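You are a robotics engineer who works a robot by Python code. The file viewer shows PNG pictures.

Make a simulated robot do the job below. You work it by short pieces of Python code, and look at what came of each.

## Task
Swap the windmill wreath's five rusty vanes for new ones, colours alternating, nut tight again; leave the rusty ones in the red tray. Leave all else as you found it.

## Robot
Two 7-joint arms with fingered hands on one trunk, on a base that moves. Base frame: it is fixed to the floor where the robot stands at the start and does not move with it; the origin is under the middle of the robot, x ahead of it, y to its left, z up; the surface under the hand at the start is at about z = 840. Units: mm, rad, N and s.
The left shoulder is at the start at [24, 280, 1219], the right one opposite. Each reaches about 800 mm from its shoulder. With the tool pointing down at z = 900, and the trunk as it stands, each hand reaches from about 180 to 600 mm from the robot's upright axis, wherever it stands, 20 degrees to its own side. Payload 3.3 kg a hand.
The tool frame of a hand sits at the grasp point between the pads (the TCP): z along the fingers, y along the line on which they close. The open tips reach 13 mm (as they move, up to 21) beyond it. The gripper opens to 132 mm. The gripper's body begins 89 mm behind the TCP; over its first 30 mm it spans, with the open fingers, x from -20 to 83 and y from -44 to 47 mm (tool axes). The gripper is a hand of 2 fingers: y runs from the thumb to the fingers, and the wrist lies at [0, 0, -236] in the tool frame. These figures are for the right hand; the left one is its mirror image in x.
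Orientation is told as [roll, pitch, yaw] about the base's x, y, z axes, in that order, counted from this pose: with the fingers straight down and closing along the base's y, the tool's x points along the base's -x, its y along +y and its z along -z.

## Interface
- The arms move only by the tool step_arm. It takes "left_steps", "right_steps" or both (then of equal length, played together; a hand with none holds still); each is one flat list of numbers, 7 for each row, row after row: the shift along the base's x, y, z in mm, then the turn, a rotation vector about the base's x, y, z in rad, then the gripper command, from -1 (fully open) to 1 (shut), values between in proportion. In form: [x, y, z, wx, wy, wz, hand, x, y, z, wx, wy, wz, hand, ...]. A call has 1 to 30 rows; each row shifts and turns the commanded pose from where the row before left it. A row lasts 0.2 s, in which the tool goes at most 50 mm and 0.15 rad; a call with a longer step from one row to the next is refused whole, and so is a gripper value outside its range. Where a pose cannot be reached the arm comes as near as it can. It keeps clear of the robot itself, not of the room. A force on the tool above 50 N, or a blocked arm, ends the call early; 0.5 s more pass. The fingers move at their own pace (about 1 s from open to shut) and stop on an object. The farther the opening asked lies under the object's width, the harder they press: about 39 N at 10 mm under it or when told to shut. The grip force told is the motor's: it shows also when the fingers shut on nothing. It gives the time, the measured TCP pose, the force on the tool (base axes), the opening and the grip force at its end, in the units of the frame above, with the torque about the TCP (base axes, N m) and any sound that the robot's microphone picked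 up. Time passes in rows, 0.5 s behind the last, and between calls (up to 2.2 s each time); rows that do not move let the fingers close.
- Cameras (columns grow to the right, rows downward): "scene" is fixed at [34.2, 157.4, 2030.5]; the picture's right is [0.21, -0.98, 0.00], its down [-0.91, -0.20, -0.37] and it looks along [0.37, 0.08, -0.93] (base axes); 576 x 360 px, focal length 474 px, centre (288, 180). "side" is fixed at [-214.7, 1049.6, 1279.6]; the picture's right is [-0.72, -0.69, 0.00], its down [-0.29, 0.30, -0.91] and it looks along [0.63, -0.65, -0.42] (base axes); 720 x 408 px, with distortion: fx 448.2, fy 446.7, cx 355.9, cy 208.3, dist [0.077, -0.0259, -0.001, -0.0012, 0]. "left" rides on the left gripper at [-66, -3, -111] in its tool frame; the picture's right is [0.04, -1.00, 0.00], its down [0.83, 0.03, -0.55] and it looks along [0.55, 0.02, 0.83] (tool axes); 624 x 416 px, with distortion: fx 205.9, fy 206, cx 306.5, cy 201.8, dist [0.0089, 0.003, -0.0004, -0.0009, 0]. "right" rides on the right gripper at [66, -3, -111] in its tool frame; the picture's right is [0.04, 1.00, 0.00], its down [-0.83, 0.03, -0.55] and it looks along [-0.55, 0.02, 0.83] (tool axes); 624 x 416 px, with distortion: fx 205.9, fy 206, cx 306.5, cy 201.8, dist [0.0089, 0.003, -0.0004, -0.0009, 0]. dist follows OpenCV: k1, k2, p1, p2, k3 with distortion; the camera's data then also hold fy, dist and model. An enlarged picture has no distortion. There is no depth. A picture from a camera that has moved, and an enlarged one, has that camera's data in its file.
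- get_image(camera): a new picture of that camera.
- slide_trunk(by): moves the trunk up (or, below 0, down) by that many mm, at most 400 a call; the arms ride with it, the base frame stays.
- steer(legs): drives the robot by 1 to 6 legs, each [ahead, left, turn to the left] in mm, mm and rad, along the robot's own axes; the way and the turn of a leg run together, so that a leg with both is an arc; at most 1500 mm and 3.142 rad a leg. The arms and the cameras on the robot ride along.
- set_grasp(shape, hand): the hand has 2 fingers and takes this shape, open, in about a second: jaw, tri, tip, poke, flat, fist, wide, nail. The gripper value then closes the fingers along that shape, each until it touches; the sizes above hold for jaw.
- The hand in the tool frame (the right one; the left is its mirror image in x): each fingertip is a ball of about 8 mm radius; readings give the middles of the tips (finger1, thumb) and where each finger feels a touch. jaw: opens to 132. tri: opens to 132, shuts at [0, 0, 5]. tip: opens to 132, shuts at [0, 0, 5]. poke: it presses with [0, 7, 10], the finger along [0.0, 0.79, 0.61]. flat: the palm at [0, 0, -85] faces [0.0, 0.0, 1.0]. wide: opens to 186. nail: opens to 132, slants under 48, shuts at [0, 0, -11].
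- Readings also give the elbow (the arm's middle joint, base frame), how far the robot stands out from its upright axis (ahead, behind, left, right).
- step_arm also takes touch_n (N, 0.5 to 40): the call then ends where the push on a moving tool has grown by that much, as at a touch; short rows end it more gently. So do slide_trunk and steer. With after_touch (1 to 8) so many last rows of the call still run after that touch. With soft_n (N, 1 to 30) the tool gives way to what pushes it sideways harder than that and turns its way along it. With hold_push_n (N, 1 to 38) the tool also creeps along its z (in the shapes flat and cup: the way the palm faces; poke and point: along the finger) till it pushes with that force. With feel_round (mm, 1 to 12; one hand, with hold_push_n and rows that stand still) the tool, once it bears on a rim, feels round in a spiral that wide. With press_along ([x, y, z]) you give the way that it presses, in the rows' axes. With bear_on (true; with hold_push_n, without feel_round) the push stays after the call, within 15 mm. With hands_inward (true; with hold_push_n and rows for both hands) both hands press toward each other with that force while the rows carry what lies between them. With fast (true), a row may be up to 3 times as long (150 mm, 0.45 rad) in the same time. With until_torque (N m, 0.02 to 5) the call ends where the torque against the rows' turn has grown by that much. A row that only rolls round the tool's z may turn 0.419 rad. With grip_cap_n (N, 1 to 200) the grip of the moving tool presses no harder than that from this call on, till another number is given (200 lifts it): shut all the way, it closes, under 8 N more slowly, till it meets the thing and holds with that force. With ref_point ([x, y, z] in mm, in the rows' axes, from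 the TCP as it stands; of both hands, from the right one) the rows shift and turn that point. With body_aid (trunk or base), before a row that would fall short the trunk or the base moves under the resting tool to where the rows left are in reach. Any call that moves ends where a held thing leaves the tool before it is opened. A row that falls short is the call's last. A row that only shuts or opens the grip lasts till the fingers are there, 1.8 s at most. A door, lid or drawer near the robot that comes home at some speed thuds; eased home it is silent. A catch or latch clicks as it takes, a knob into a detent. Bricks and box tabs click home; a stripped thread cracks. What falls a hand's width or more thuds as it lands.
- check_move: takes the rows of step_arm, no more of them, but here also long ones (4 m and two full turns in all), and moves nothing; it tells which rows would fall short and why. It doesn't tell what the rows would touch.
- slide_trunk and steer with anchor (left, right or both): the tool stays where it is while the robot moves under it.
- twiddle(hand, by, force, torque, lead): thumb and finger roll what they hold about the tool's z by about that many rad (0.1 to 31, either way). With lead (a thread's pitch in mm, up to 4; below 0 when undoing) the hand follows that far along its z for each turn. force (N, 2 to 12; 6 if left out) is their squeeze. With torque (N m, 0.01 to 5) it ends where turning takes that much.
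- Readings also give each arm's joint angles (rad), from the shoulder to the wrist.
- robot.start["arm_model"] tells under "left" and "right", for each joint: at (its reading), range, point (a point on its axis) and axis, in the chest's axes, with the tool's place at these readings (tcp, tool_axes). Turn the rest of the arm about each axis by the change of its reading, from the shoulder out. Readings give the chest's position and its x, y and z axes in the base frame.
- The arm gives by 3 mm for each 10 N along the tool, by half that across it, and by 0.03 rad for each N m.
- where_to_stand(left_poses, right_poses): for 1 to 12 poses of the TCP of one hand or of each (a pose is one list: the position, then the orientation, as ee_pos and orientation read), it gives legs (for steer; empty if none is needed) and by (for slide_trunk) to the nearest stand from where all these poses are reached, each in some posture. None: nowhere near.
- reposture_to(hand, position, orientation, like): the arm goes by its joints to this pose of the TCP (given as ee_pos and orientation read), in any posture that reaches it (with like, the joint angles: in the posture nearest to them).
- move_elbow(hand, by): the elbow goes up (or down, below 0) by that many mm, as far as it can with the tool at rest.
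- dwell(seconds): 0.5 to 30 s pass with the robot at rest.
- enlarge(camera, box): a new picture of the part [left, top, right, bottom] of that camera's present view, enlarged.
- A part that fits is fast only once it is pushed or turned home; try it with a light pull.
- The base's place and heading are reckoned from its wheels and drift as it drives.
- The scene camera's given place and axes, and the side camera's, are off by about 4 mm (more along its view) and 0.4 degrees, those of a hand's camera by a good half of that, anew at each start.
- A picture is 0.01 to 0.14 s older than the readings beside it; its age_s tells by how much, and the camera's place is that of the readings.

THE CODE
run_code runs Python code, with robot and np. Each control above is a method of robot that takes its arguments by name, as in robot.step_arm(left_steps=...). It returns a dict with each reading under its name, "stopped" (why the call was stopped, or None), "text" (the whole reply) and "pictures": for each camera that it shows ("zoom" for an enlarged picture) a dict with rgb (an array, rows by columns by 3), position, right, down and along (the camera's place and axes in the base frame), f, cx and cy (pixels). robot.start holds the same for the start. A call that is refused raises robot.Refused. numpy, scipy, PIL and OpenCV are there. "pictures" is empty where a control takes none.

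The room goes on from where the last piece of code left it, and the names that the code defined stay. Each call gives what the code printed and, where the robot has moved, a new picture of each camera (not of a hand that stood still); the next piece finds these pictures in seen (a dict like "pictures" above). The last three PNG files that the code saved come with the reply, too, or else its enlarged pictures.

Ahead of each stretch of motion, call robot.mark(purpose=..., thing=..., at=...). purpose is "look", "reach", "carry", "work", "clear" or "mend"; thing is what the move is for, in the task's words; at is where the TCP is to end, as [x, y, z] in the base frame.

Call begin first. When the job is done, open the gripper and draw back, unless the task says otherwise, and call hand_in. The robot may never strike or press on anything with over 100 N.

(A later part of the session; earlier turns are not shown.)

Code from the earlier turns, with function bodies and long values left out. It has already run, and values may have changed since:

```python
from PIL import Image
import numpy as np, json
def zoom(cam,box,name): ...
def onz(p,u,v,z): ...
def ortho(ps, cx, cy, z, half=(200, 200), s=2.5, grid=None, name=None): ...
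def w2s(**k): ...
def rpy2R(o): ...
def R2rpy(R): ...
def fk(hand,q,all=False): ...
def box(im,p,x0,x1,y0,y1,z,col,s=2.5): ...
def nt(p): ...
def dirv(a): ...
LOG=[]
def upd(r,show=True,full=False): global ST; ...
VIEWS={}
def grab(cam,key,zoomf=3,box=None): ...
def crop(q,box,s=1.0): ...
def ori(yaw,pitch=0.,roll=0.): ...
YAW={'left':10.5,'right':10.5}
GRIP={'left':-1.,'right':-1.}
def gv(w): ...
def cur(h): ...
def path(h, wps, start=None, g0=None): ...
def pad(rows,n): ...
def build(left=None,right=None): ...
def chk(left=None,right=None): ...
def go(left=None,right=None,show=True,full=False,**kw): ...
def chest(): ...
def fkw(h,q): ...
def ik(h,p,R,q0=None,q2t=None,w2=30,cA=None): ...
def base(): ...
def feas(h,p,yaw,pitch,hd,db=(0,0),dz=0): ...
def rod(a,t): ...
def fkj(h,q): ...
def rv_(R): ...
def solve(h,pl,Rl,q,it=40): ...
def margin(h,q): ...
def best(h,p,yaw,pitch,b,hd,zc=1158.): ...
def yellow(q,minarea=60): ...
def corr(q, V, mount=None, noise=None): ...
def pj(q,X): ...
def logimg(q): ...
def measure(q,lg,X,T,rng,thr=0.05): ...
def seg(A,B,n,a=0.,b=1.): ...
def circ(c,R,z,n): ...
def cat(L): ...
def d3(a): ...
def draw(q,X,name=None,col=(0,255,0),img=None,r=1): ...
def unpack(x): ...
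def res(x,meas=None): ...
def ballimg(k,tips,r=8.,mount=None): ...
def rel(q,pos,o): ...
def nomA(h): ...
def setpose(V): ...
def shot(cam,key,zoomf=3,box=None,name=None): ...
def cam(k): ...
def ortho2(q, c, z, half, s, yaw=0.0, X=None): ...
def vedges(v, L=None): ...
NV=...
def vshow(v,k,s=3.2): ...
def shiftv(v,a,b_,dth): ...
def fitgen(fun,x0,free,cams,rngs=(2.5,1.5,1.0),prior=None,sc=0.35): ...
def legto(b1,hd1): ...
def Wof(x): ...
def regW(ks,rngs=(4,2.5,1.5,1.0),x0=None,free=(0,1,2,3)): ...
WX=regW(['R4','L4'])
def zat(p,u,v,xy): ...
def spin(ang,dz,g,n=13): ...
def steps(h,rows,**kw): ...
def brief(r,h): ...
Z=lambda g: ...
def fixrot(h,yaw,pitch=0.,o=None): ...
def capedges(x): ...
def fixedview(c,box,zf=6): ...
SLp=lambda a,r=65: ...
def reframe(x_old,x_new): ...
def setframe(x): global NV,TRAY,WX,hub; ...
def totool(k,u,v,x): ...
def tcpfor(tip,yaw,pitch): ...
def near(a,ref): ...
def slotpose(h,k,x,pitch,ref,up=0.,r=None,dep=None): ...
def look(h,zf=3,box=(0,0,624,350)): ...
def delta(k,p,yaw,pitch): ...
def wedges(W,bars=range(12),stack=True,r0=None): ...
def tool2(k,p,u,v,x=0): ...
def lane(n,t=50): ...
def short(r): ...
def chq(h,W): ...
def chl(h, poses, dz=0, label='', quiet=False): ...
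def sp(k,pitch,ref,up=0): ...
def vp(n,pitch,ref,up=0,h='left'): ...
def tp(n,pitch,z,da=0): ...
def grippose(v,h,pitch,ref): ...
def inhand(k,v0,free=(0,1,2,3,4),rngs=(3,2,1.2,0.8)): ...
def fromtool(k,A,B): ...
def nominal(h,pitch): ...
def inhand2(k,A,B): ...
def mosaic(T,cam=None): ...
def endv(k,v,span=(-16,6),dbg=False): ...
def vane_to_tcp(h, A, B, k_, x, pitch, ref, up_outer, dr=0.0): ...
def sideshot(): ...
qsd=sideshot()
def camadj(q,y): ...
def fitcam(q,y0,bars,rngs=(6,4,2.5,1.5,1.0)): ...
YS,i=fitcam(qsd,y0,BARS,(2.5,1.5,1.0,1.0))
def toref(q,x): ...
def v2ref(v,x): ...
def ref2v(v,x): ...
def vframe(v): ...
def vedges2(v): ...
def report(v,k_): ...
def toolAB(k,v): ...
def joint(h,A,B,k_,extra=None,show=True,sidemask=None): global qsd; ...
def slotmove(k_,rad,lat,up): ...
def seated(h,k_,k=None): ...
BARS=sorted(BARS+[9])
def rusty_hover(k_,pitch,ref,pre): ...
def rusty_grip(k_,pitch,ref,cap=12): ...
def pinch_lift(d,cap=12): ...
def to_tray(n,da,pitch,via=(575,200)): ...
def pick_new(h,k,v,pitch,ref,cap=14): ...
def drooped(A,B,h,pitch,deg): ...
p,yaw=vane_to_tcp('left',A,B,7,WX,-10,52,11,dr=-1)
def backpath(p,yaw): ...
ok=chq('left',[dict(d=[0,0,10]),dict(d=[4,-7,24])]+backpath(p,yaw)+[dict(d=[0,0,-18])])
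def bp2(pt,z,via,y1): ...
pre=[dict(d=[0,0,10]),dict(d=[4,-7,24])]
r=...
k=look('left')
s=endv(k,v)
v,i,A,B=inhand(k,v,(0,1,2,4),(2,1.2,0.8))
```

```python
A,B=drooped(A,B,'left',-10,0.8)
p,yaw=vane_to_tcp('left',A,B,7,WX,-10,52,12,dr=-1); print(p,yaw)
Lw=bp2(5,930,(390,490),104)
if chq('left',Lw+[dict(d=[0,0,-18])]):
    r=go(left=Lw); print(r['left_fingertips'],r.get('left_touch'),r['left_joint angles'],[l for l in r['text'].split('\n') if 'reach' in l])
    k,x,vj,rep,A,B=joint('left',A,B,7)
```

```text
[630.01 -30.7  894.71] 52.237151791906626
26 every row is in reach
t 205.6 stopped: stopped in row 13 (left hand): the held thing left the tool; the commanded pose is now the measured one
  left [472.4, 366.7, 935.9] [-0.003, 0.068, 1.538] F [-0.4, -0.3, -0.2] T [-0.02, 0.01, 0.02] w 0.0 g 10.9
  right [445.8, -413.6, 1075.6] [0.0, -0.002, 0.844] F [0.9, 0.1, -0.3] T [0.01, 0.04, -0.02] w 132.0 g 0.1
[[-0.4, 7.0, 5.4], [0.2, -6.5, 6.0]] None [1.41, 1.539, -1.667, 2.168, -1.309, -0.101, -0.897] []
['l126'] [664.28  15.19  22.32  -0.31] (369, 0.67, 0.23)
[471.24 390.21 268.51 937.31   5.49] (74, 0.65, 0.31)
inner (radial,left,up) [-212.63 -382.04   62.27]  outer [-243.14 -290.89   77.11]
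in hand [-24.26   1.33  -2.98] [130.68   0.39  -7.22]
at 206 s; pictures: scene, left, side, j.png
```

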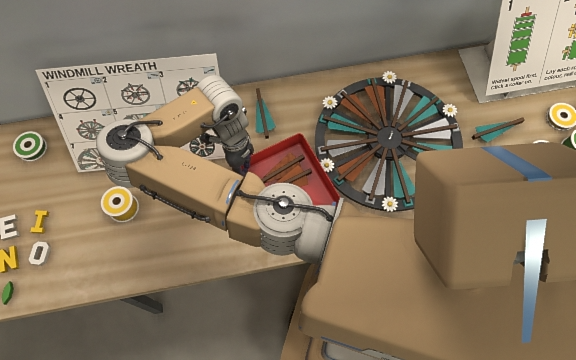

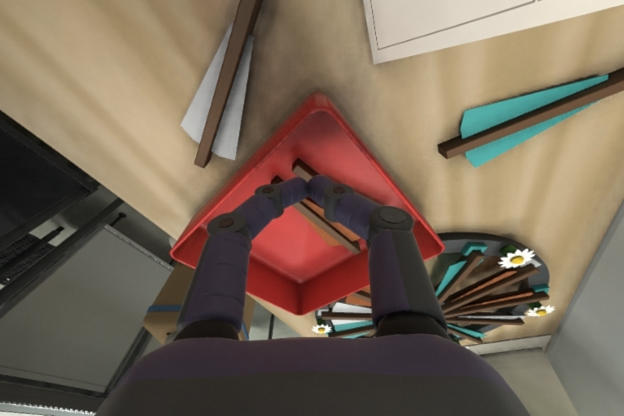

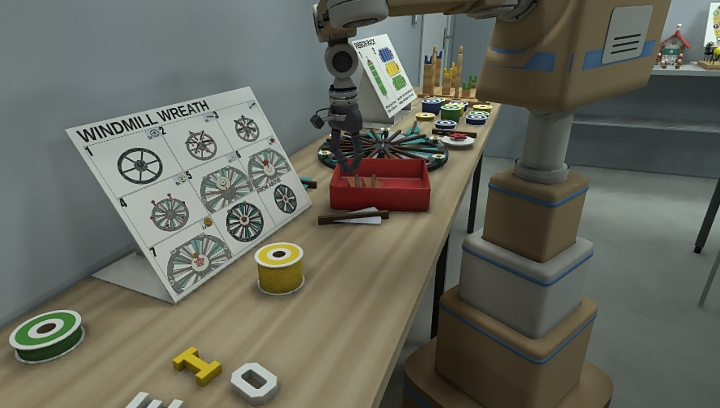

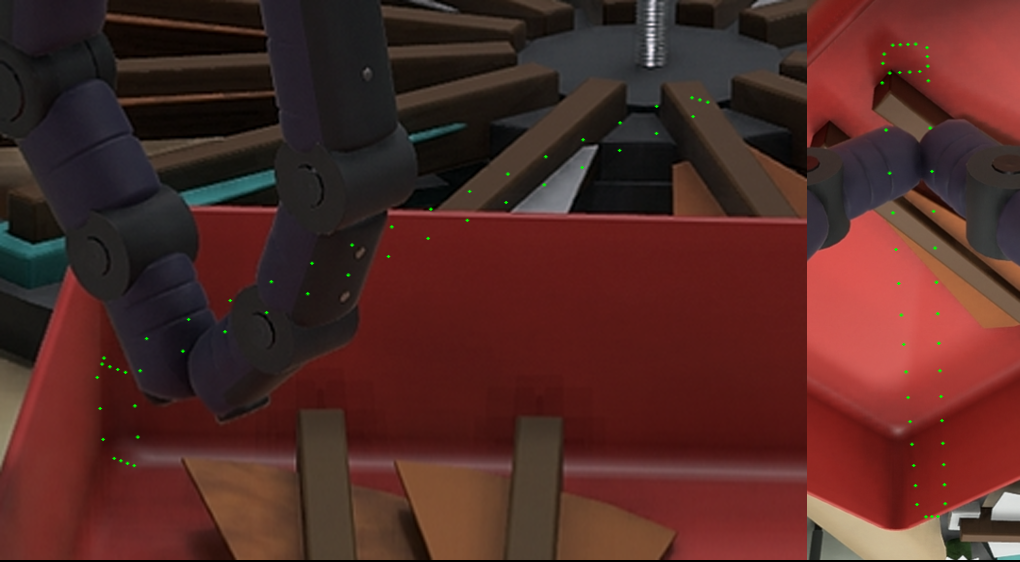

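```python
print(LOG[-1]['text'])
GRIP['left']=1; YAW['left']=88.
q=cam(k); Image.fromarray(np.hstack([ortho2(q,(420,330),900,(260,260),1.7,0),ortho2(q,(420,330),860.5,(260,260),1.7,0)])).save('a.png')
b=zoom('side',[280,135,460,240],'b.png'); c=zoom('scene',[215,110,375,225],'c.png')
```

```text
clock: 205.6
left_ee_pos: [472.4, 366.7, 935.9]
left_orientation: [-0.003, 0.068, 1.538]
left_wrist_force: [-0.4, -0.3, -0.2]
left_torque: [-0.02, 0.01, 0.02]
left_width: 0.0
left_grip_force: 10.9
left_shape: jaw
left_fingertips: [[-0.4, 7.0, 5.4], [0.2, -6.5, 6.0]]
left_joint angles: [1.41, 1.539, -1.667, 2.168, -1.309, -0.101, -0.897]
left_elbow: [313.5, 503.8, 1289.3]
right_ee_pos: [445.8, -413.6, 1075.6]
right_orientation: [0.0, -0.002, 0.844]
right_wrist_force: [0.9, 0.1, -0.3]
right_torque: [0.01, 0.04, -0.02]
right_width: 132.0
right_grip_force: 0.1
right_shape: tip
right_fingertips: [[0.3, 73.8, 4.7], [-0.3, -74.3, 5.3]]
right_joint angles: [2.161, 0.988, -1.906, 2.372, -1.456, 0.332, 0.408]
right_elbow: [330.4, -582.0, 1388.7]
left joints allow a turn about the tool's z of: [2.094, -3.84]
trunk travel left (down, up): [-580.0, 181.0]
robot x, y, heading: [202.7, -59.9, -0.1]
stands out: [353.0, 297.0, 635.0, 573.0]
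chest position: [203.2, -60.3, 1298.2]
chest axes: [[0.9951, -0.0981, -0.0075], [0.0981, 0.9952, -0.0013], [0.0076, 0.0006, 1.0]]
stopped in row 13 (left hand): the held thing left the tool; the commanded pose is now the measured one
at 206 s; pictures: a.png, b.png, c.png
```

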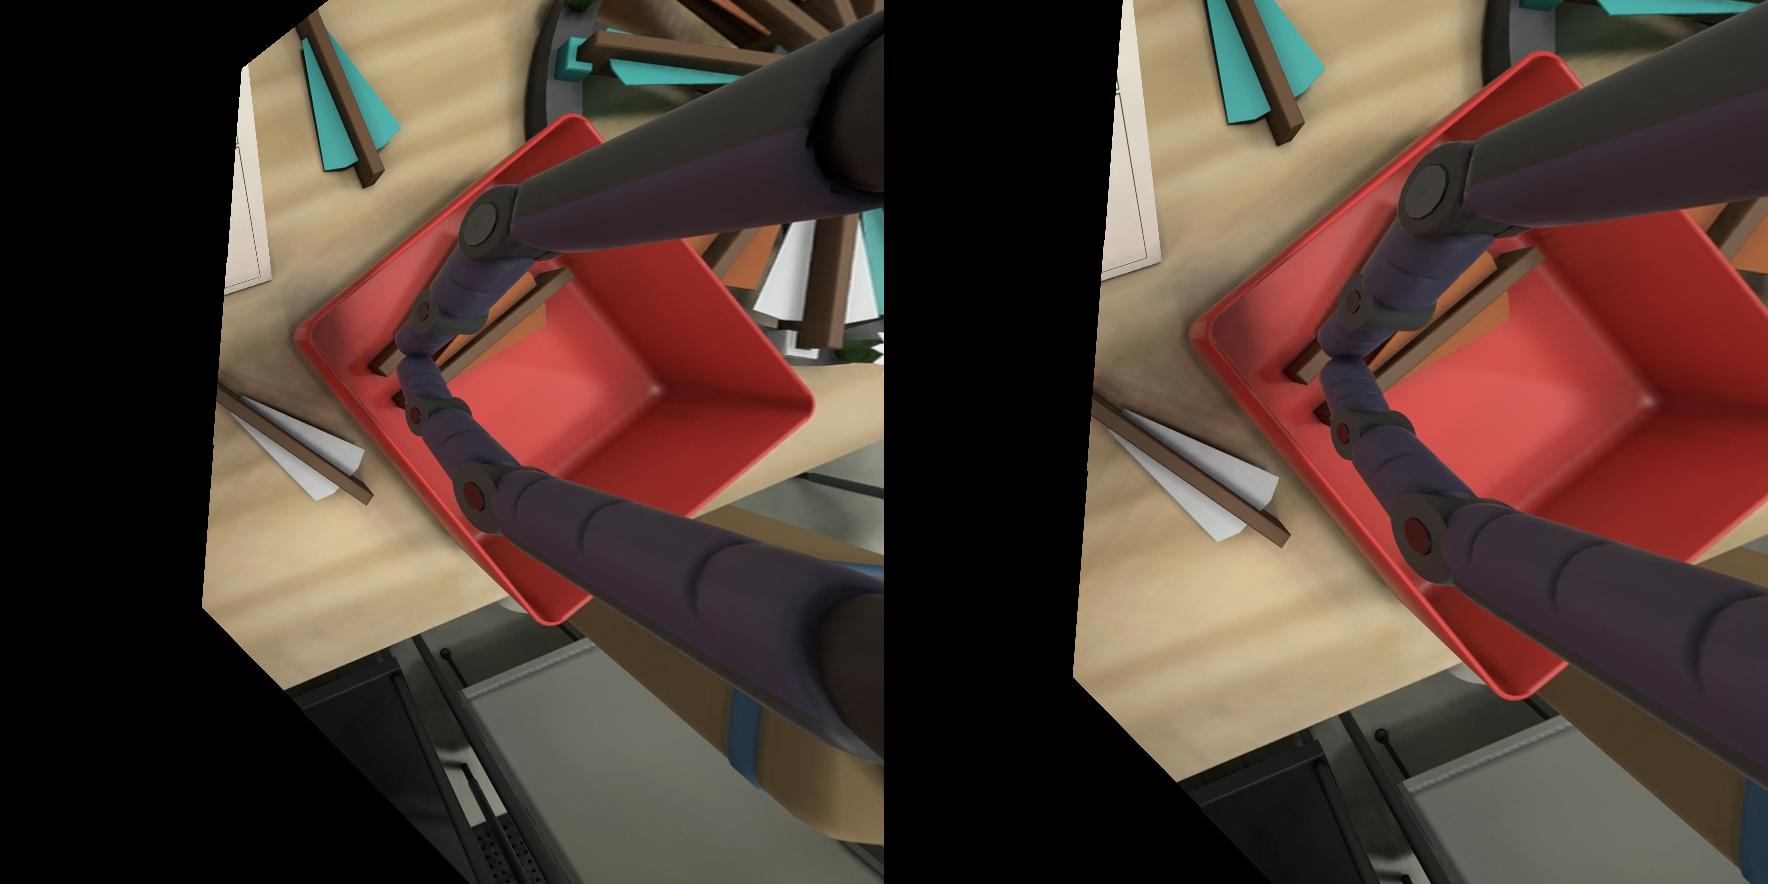

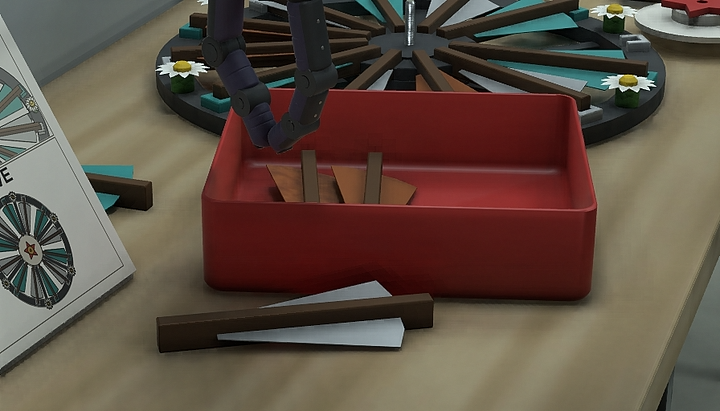

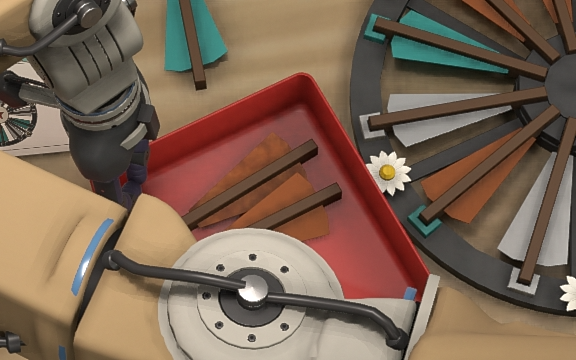

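```python
v,i=fitgen(vedges,[453,478,234,860.5,0],[0,1,2],[cam(k)],(8,5,3,2,1.2,1)); print(v,i); NV['G2']=list(v)
print('card corner',onz(corr(seen['left'],VIEWS[k]),375,63,842))
def tredges(x):
    c=np.array([x[0],x[1],x[3]]); e=d3(x[2]); l=d3(x[2]+90); a,b_=x[4],x[5]
    return cat([seg(c+s*a*e-(b_-15)*l,c+s*a*e+(b_-15)*l,25) for s in(1,-1)]+[seg(c+s*b_*l-(a-15)*e,c+s*b_*l+(a-15)*e,25) for s in(1,-1)])
xt,i=fitgen(tredges,[461.5,259.7,40,900,116,105.5],[0,1,2],[cam(k)],(4,3,2,1.5)); print(xt,i)
Image.fromarray(draw(cam(k),np.vstack([vedges(v)[0],tredges(xt)[0]]),r=2)[0:1000,400:1400]).save('a.png')
pg,yaw=grippose(v,'left',4,54); print(pg,yaw)
p,yw=vane_to_tcp('left',*drooped(*nominal('left',4),'left',4,4),7,WX,4,52,12,dr=-1)
for dz in(30,45,60):
    chl('left',[[472,367,936+dz,88,4],[*pg[:2],930,yaw,4],[*pg,yaw,4],[*pg[:2],965,yaw,4],[560,220,965,yaw,4],[p[0],p[1],950,yw,4],[*p,yw,4],[p[0],p[1],878,yw,4]],dz,'G2')
    chl('left',[[472,367,936+dz,88,4],sp(0,12,202,55),sp(0,12,202),sp(0,12,202,85),[575,200,965,150,12],tp(-16,12,965),tp(-16,12,864),tp(-16,12,930),sp(1,8,232,55),sp(1,8,232),sp(1,8,232,85),[575,200,965,150,12],tp(-46,8,965),tp(-46,8,864),tp(-46,8,930)],dz,'23,53')
    chl('left',[[472,367,936+dz,88,4],sp(4,0,-38,55),sp(4,0,-38),sp(4,0,-38,85),[*lane(50,0),965,20,0],[*lane(50,0),882,20,0],[*lane(50,0),930,20,0],vp('T1',-8,23,60),vp('T1',-8,23),vp('T1',-8,23,70),sp(4,-8,-38,55),sp(4,-8,-38)],dz,'143 T1')
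```

```text
[451.63 479.3  234.13 860.5    0.  ] (54, 0.56, 0.31)
card corner [532.21 425.88 842.  ]
[460.56 257.49  38.87 900.   116.   105.5 ] (73, 0.55, 0.31)
[439.53 462.57 858.49] 54.128432216599435
G2 30 9 row is in reach
23,53 30 18 row is in reach
143 T1 30 14 row is in reach
G2 45 9 row is in reach
23,53 45 18 row is in reach
143 T1 45 14 row is in reach
G2 60 9 row is in reach
23,53 60 18 row is in reach
143 T1 60 14 row is in reach
at 206 s; pictures: scene, side, a.png
```

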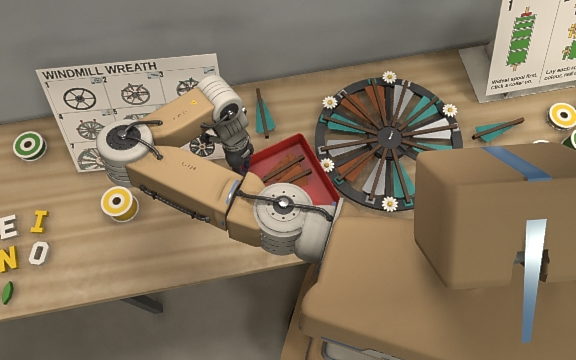

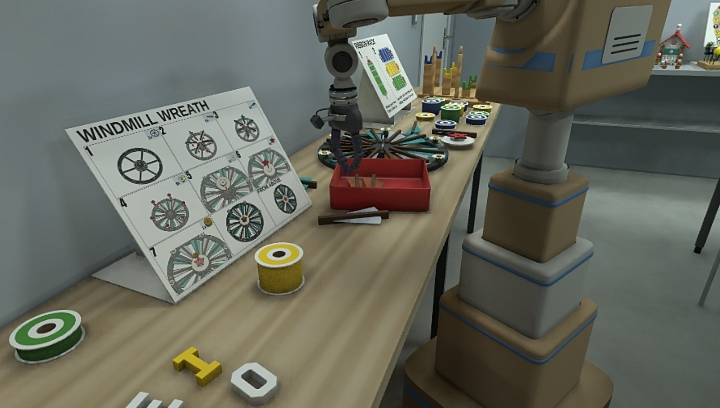

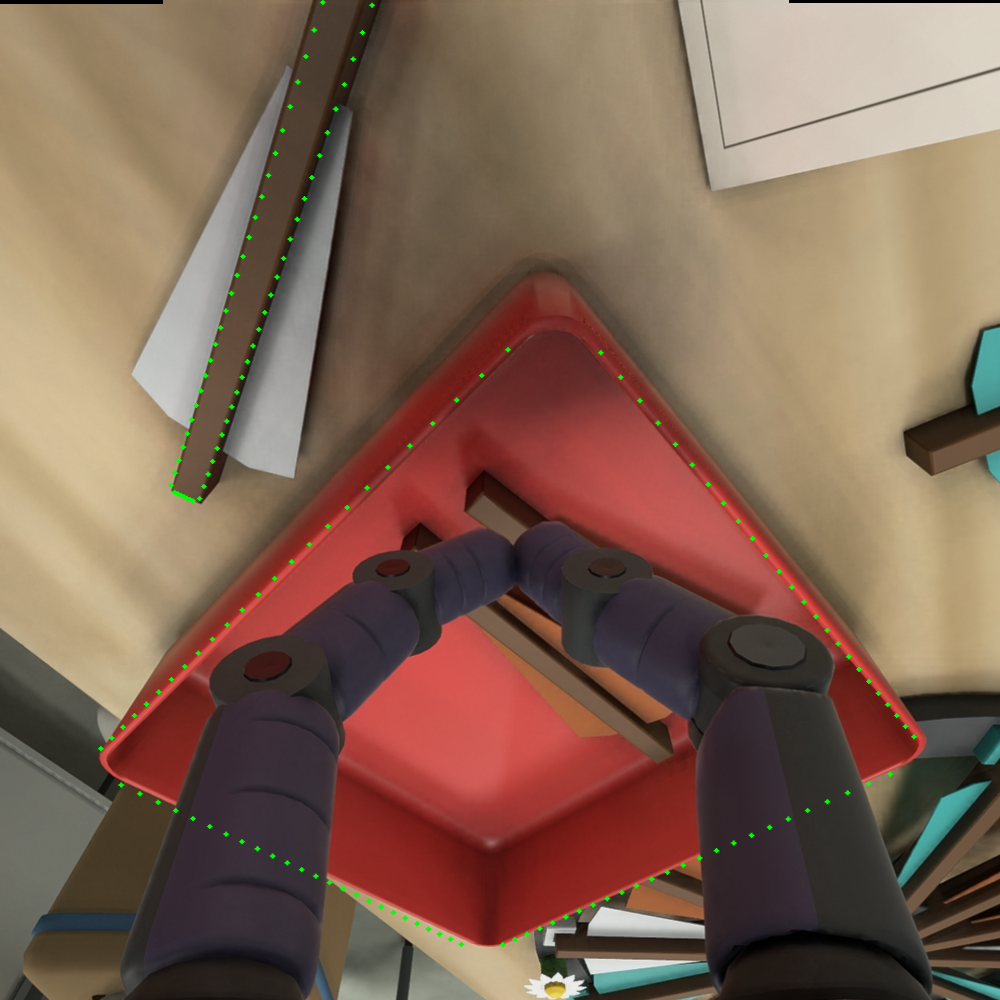

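```python
robot.mark(purpose='mend',thing='dropped new grey vane: pick it up again',at=list(pg))
r=upd(robot.slide_trunk(by=45))
Lw=[dict(p=[pg[0],pg[1]+3,935],yaw=yaw,pitch=4,g=gv(22),v=35),dict(p=pg+[0,0,22],v=20)]
if chq('left',Lw+[dict(d=[0,0,-22])]):
    r=go(left=Lw); print(r['left_fingertips'],r['left_joint angles'])
    k=look('left'); v,i=fitgen(vedges,NV['G2'],[0,1,2],[cam(k)],(5,3,2,1.2)); print(v,i)
    v,i=fitgen(vedges2,v,[0,1,2,3],[cam(k)],(2,1.2,1,0.8),prior=[5,5,5,2]); print(v,i)
    Image.fromarray(draw(cam(k),vedges2(v)[0][::2],r=2)[250:1000,600:1300]).save('a.png')
```

```text
t 206.8 stopped: None
  left [473.3, 364.6, 980.4] [-0.001, 0.068, 1.54] F [-0.3, 0.4, 0.7] T [0.01, -0.01, -0.04] w 0.0 g 13.9
  right [449.2, -414.7, 1118.7] [0.005, 0.001, 0.844] F [-0.5, -0.3, 0.0] T [0.02, 0.0, 0.0] w 132.0 g 0.0
9 every row is in reach
t 208.9 stopped: None
  left [439.5, 465.2, 880.8] [0.0, 0.075, 0.95] F [-0.7, -0.2, 0.3] T [0.02, -0.01, -0.02] w 24.2 g 0.0
  right [449.7, -414.4, 1119.0] [0.003, -0.001, 0.844] F [0.8, -1.3, -0.7] T [0.01, 0.02, 0.02] w 132.0 g 0.1
[[0.1, 18.6, 5.0], [0.8, -20.5, 4.3]] [0.637, 1.557, -1.353, 1.712, -0.885, -0.035, -1.977]
[449.35 480.1  235.12 860.5    0.  ] (74, 0.95, 0.26)
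[449.32 480.07 235.12 860.21   0.  ] (92, 0.97, 0.24)
at 209 s; pictures: scene, right, left, side, a.png
```

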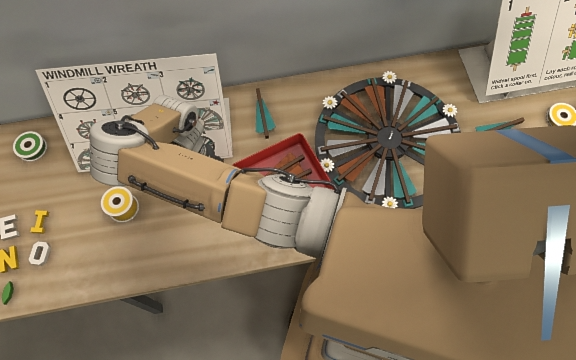

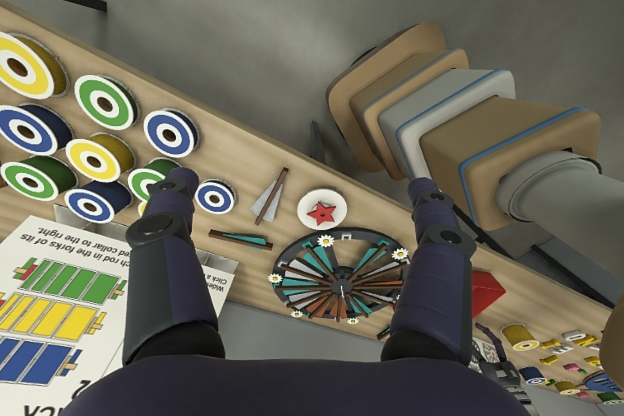

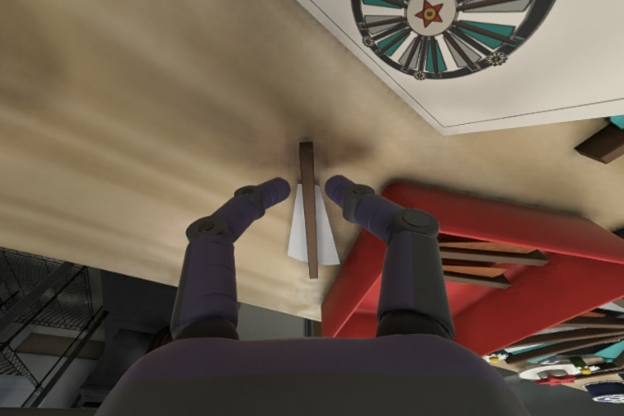

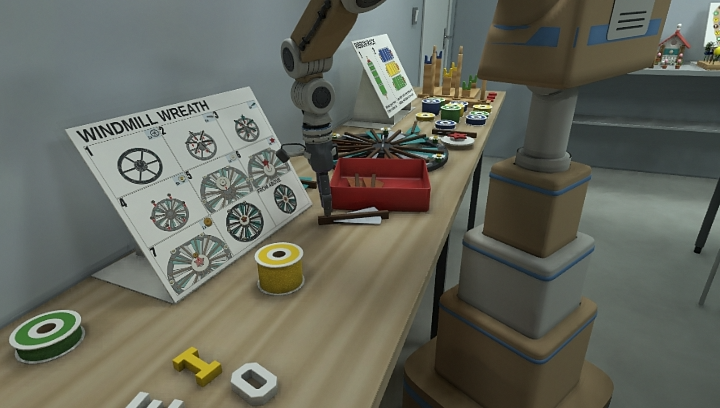

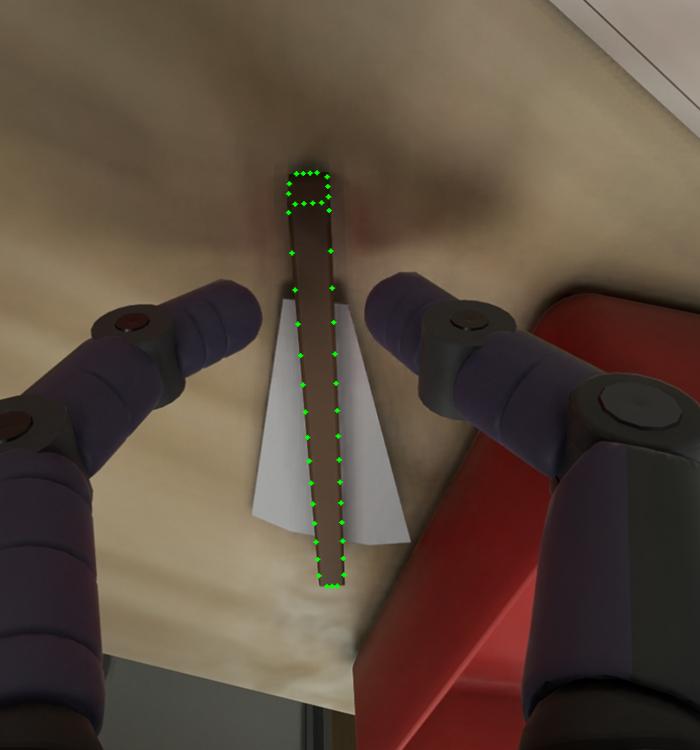

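```python
r=pick_new('left',k,v,4,54)
if r['left_grip_force']>11 and 4<r['left_width']<10:
    robot.mark(purpose='carry',thing='new grey vane',at=[630,-31,881])
    r=steps('left',[[0,0,3,0,0,0,1],[-1,1,8,0,0,0,1],[-1,1,15,0,0,0,1]]+[[0,0,22,0,0,0,1]]*3+[[0,0,14,0,0,0,1]]); brief(r,'left'); print(r['left_fingertips'],r.get('left_touch'),r['left_joint angles'])
A,B=drooped(*[a+np.array([0,0,-1]) for a in nominal('left',4)],'left',4,4)
k=look('left'); v=fromtool(k,A,B); s=endv(k,v); print(s); v[4]=s if s is not None else -4
v,i,A,B=inhand(k,v,(0,1,2,4),(2,1.2,0.8)); print(v,i,A,B)
Image.fromarray(draw(cam(k),vedges2(v)[0][::2],r=2)[300:1050,650:1200]).save('a.png')
```

```text
[ -0.88  -2.38 -23.45] [ 4.88 -3.49 13.94]
211.7 None [439.9, 461.7, 857.8] [-0.001, 0.065, 0.958] F [-0.2, 0.0, 0.0] mean [0.19, -0.05, 0.01] T [0.04, 0.0, -0.01] w 7.0 g 14.1 q7 -1.977 []
[[-0.5, 10.8, 4.9], [-0.1, -9.9, 4.1]] [[0.1, 5.5, 4.4], [0.1, -5.1, 3.5]]
213.5 None [435.5, 463.4, 962.6] [0.0, 0.062, 0.958] F [-0.1, 0.6, -0.7] mean None T [0.0, -0.04, 0.01] w 7.0 g 14.3 q7 -1.876 []
[[-0.5, 10.8, 4.9], [-0.1, -9.9, 4.1]] [[0.1, 5.1, 4.9], [0.6, -4.9, 3.8]] [0.717, 1.738, -1.199, 1.93, -1.098, 0.016, -1.876]
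-3.899999999999828
[448.31 478.81 235.13 967.3   -4.2 ] (74, 0.93, 0.23) [-19.43   0.05  -5.83] [134.13  -0.41  15.24]
at 214 s; pictures: scene, left, side, a.png
```

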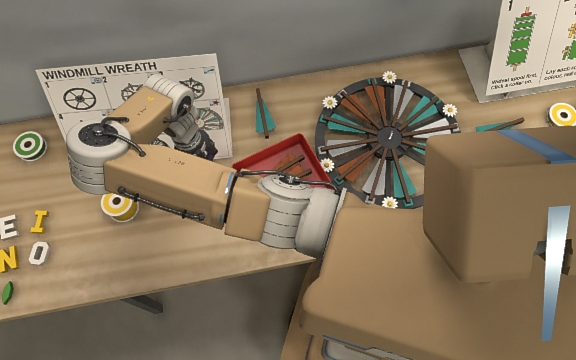

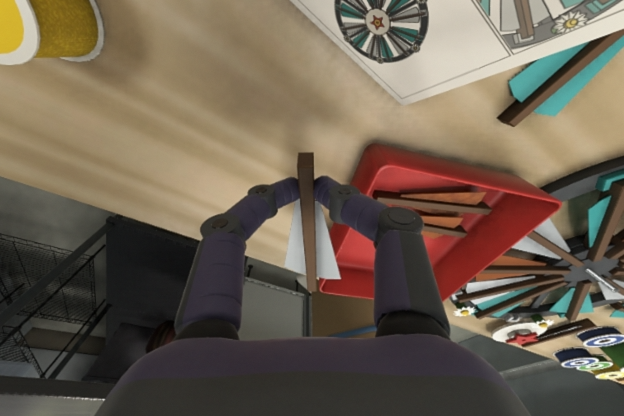

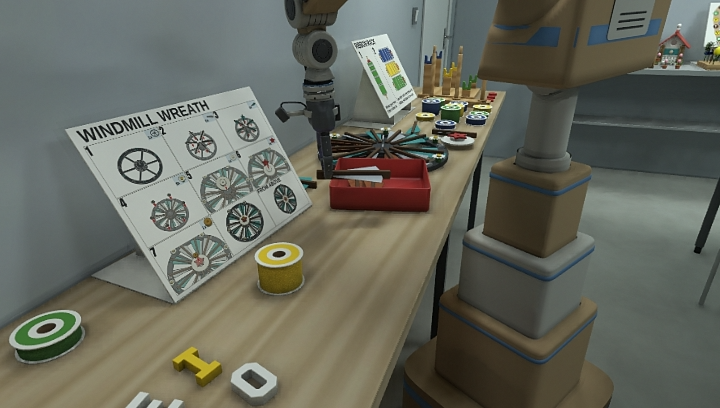

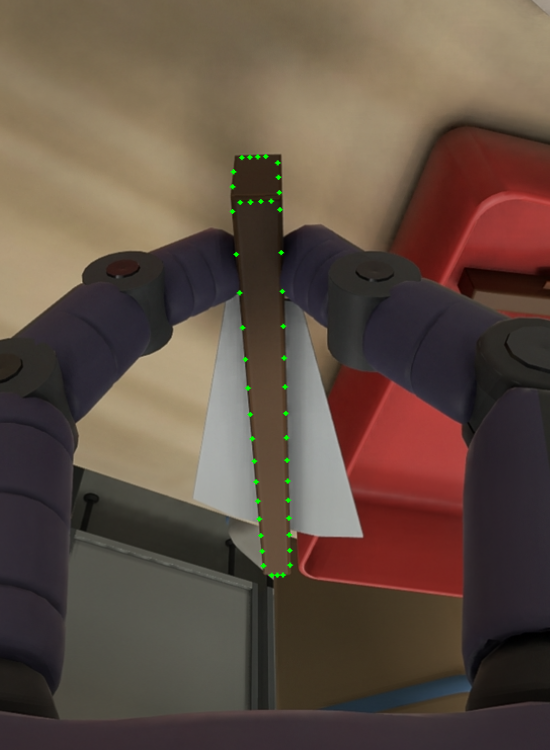

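```python
A,B=drooped(A,B,'left',4,0.6)
p,yaw=vane_to_tcp('left',A,B,7,WX,4,52,12,dr=-1); print(p,yaw)
Lw=[dict(d=[10,-9,2],v=15),dict(p=[545,320,965],v=32),dict(p=[p[0]-8,p[1]+45,958],yaw=yaw,pitch=4,v=38),dict(p=[p[0],p[1]+6,935],v=28),dict(p=p,v=14)]
if chq('left',Lw+[dict(d=[0,0,-18])]):
    r=go(left=Lw); print(r['left_fingertips'],r.get('left_touch'),r['left_joint angles'],[l for l in r['text'].split('\n') if 'reach' in l])
    if not r['stopped']: k,x,vj,rep,A,B=joint('left',A,B,7)
```

```text
[631.2  -29.54 894.33] 52.13562157032845
22 every row is in reach
t 218.8 stopped: None
  left [631.2, -30.3, 894.3] [-0.001, 0.073, 0.915] F [1.1, -0.5, 0.3] T [0.02, 0.03, 0.05] w 7.0 g 14.0
  right [449.2, -418.0, 1119.3] [0.004, 0.001, 0.843] F [-0.2, 0.0, -0.9] T [-0.03, 0.01, 0.0] w 132.0 g 0.0
[[-0.5, 10.8, 4.9], [-0.1, -9.9, 4.1]] [[-0.3, 5.2, 4.8], [-0.5, -4.4, 4.4]] [1.405, -0.094, -2.004, 0.909, -1.096, 0.173, -1.058] []
['l129'] [665.03  16.2   22.42  -0.42] (260, 0.7, 0.22)
[642.4  -14.86 232.97 899.71  -6.11] (182, 0.7, 0.25)
inner (radial,left,up) [-0.11  0.06 24.69]  outer [-1.    1.87  8.18]
in hand [-18.76   0.33  -5.85] [133.74  -1.53  21.82]
at 219 s; pictures: scene, left, side, j.png
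```

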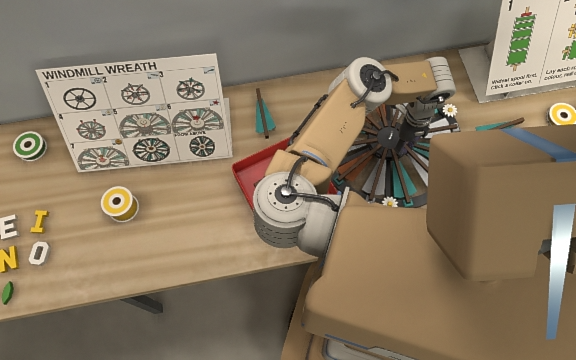

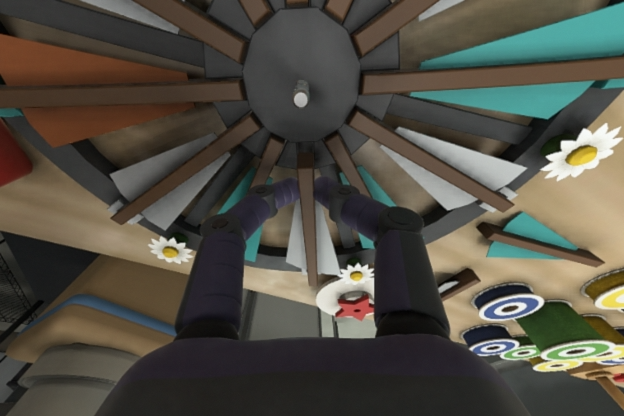

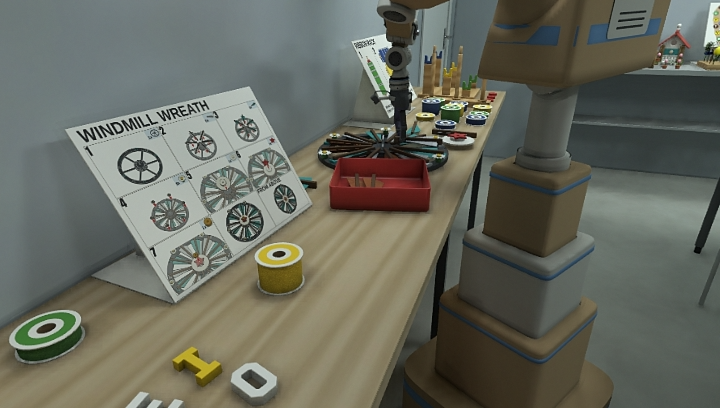

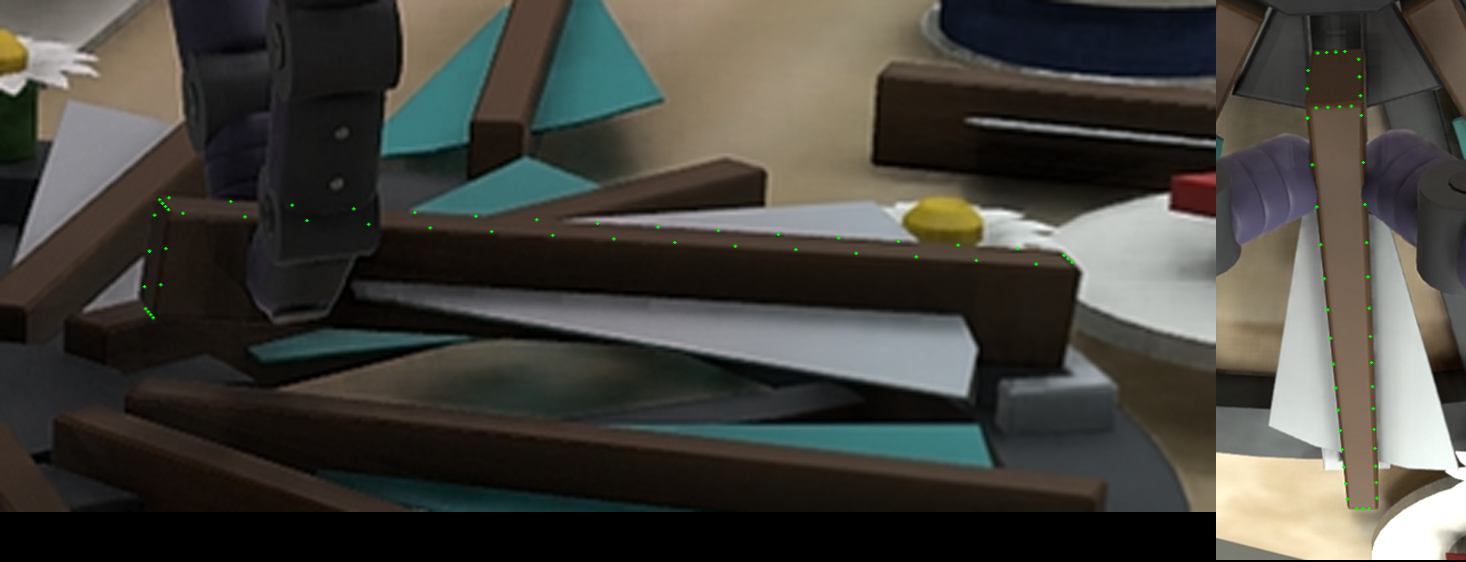

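```python
YS_old=YS.copy(); YS,i=fitcam(qsd,YS,[b_ for b_ in BARS if b_ not in(3,4)],(2,1.5,1.0,1.0)); print(YS_old,YS,i)
k,x,vj,rep,A,B=joint('left',A,B,7)
a=zoom('left',[280,235,345,295],'a.png')
```

```text
[-0.7  -2.    2.49  0.3  -2.48 -7.93] [-1.28 -1.37  2.68  0.17 -2.47 -8.26] (474, np.float64(0.76), np.float64(0.17))
['l130'] [665.05  16.2   22.43  -0.41] (259, 0.71, 0.21)
[642.34 -14.91 232.97 899.64  -6.09] (182, 0.69, 0.28)
inner (radial,left,up) [-0.02  0.04 24.62]  outer [-0.91  1.83  8.16]
in hand [-18.69   0.33  -5.79] [133.82  -1.52  21.83]
at 219 s; pictures: j.png, a.png
```

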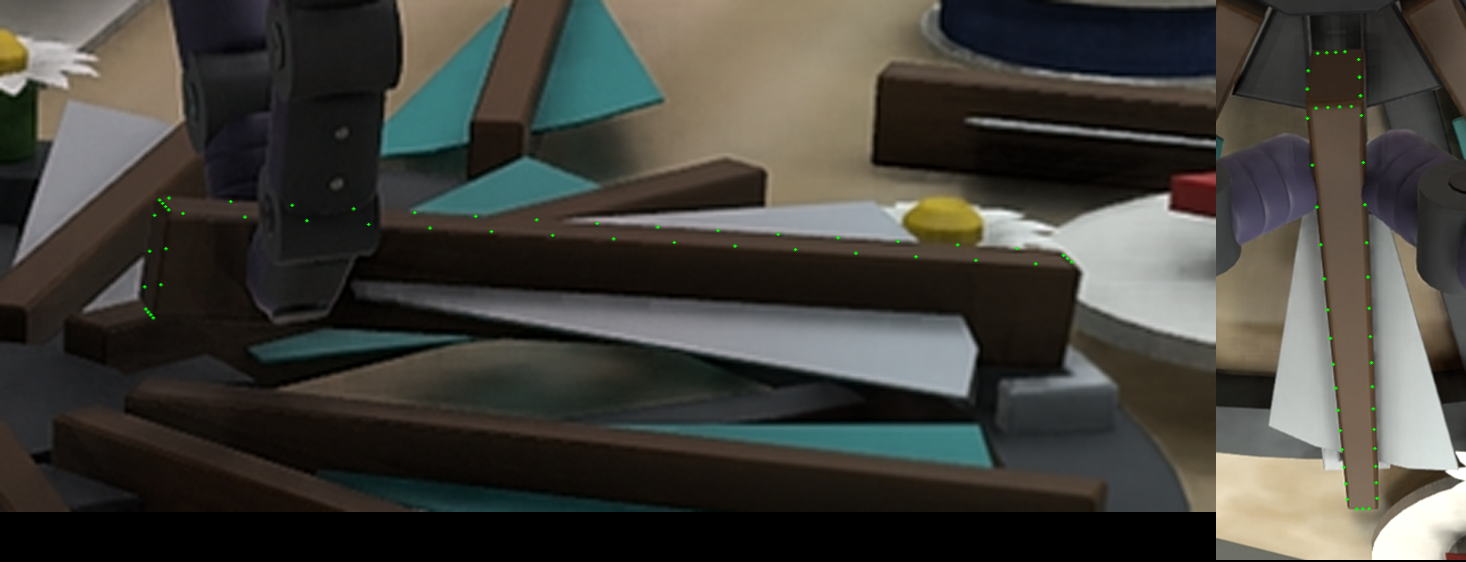

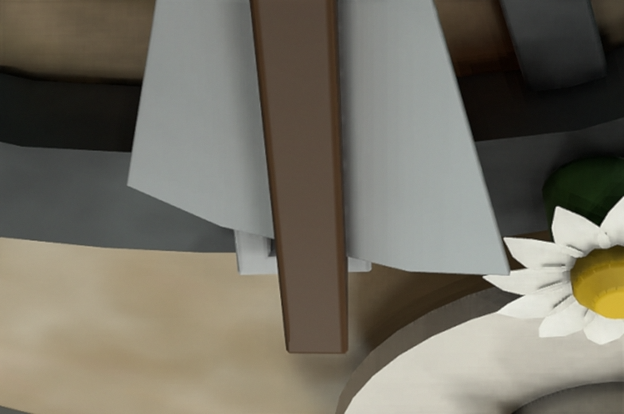

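```python
import time
k,x,vj,rep,A,B=joint('left',A,B,7)
```

```text
['l131'] [665.04  16.2   22.42  -0.42] (263, 0.7, 0.22)
[642.36 -14.91 232.97 899.66  -6.1 ] (182, 0.69, 0.28)
inner (radial,left,up) [-0.04  0.06 24.64]  outer [-0.92  1.85  8.16]
in hand [-18.69   0.32  -5.8 ] [133.81  -1.52  21.84]
at 219 s; pictures: j.png
```

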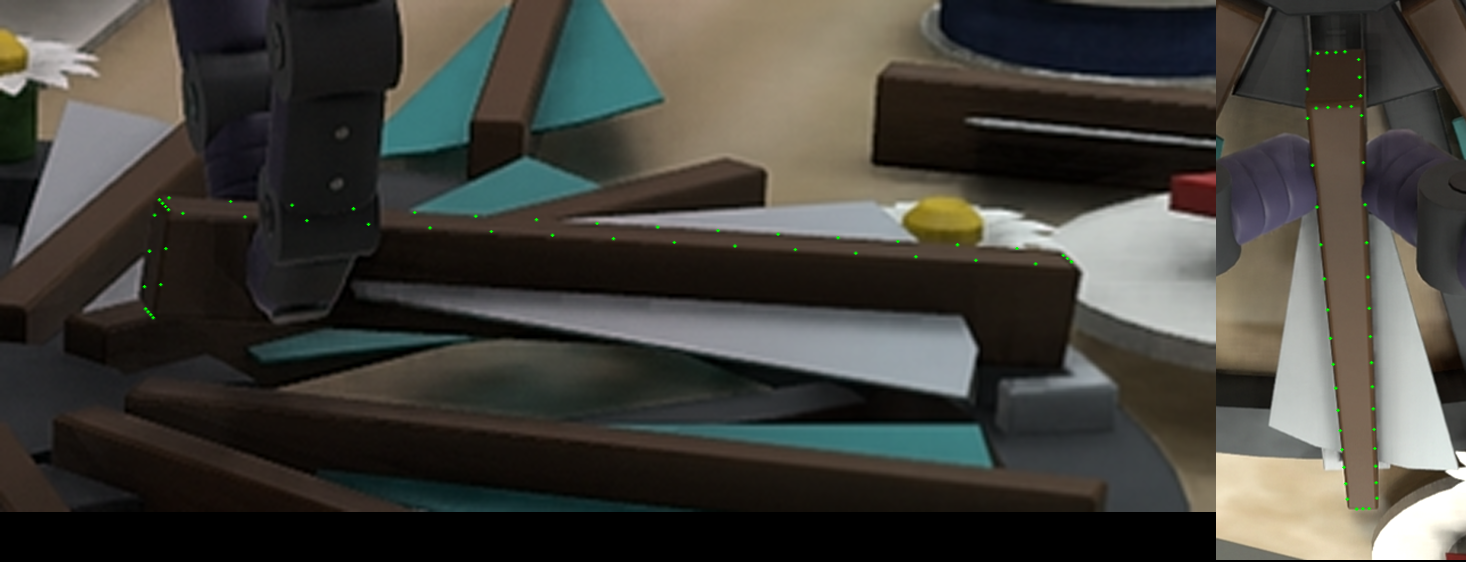

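```python
c=cur('left'); robot.mark(purpose='carry',thing='new grey vane',at=[c[0],c[1],881])
m=slotmove(7,-0.2,-0.28,-0.8)
r=steps('left',[[*m,0,0,-0.0116,1],Z(1),[0,0,-2.5,0,0,0,1],[0,0,-2.5,0,0,0,1],[0,0,-2.0,0,0,0,1]],touch_n=2.5); brief(r,'left'); print(r['left_fingertips'])
k,x,vj,rep,A,B=joint('left',A,B,7)
```

```text
220.2 None [632.7, -28.0, 886.5] [0.0, 0.071, 0.905] F [-1.1, 0.3, 0.8] mean None T [0.0, -0.01, -0.02] w 7.0 g 14.1 q7 -1.084 []
[[-0.5, 10.8, 4.9], [-0.1, -9.9, 4.1]]
['l132'] [665.22  14.2   22.33  -1.47] (271, 0.68, 0.2)
[643.64 -13.34 232.04 891.11  -5.82] (181, 0.69, 0.29)
inner (radial,left,up) [-1.97  0.14 16.08]  outer [-2.77 -0.58  0.38]
in hand [-18.76  -0.33  -5.31] [133.89  -0.89  21.54]
at 220 s; pictures: scene, left, side, j.png
```

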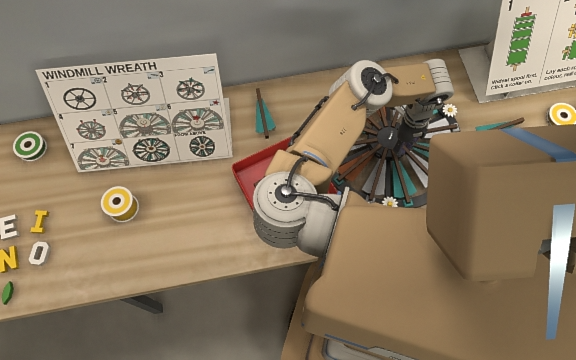

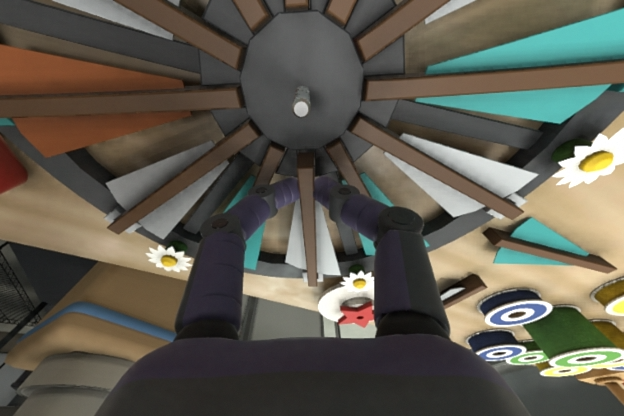

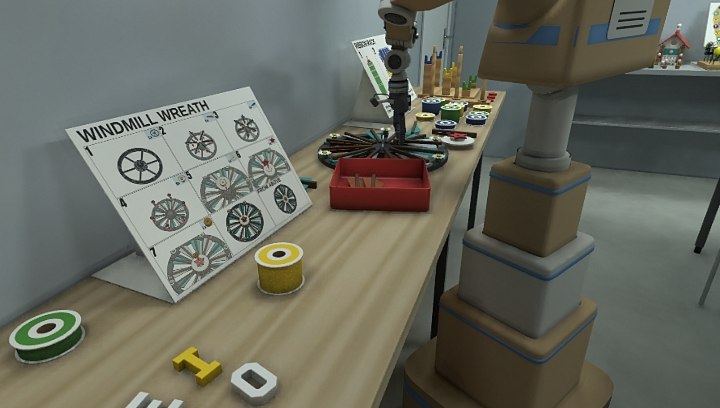

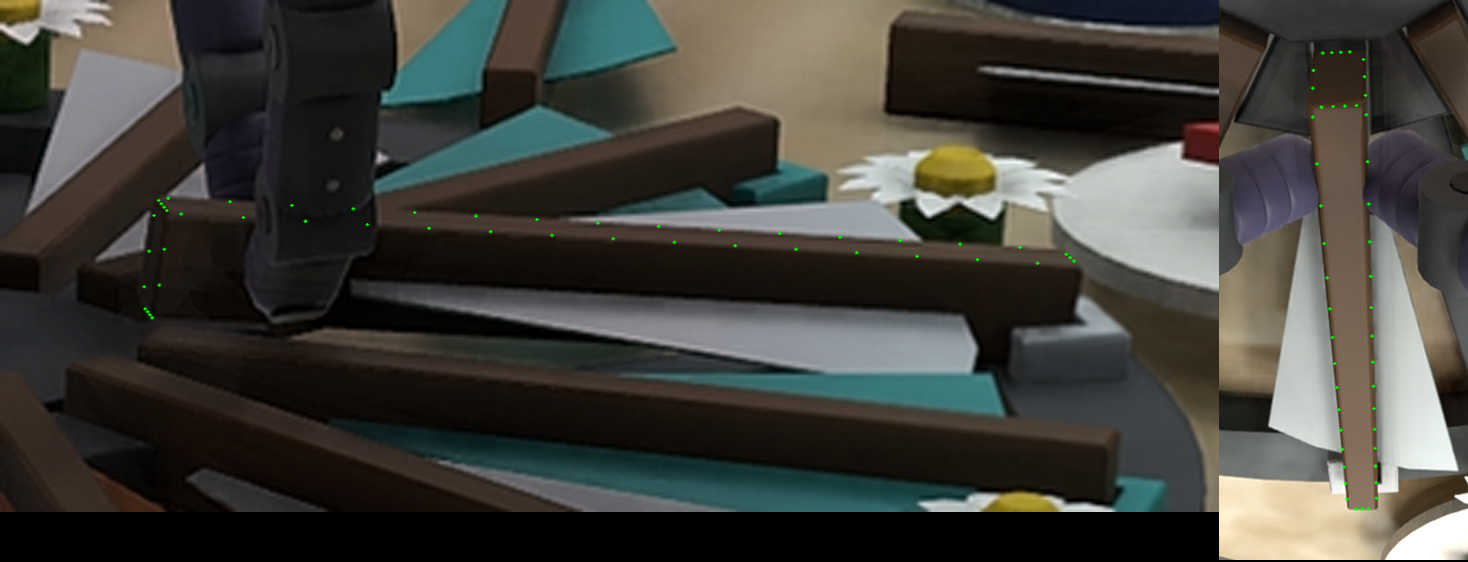

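```python
m=slotmove(7,1.2,0.0,-1.0)
r=steps('left',[[*m,0,0,0,1],[0,0,-2,0,0,0,1],[0,0,-2,0,0,0,1],[0,0,-1.5,0,0,0,1],[0,0,-1.5,0,0,0,1]],touch_n=2.5); brief(r,'left'); print(r['left_fingertips'])
k,x,vj,rep,A,B=joint('left',A,B,7)
```

```text
222.0 stopped in row 5 (left hand): the force on the tool changed by as much as was asked; the commanded pose now lies on the row's line, as far along as the tool got [632.1, -29.5, 880.9] [0.0, 0.071, 0.905] F [0.7, -0.4, -0.6] mean None T [-0.05, 0.05, -0.01] w 7.0 g 13.7 q7 -1.093 []
[[-0.5, 10.8, 4.9], [-0.1, -9.9, 4.1]]
['l133'] [665.4   14.12  22.29  -1.36] (256, 0.65, 0.2)
[643.14 -14.27 232.05 883.97  -3.15] (178, 0.71, 0.27)
inner (radial,left,up) [-0.1   0.31  8.87]  outer [-0.34 -0.38  0.35]
in hand [-19.01   0.08  -4.4 ] [134.73  -0.57  15.35]
at 222 s; pictures: scene, left, side, j.png
```

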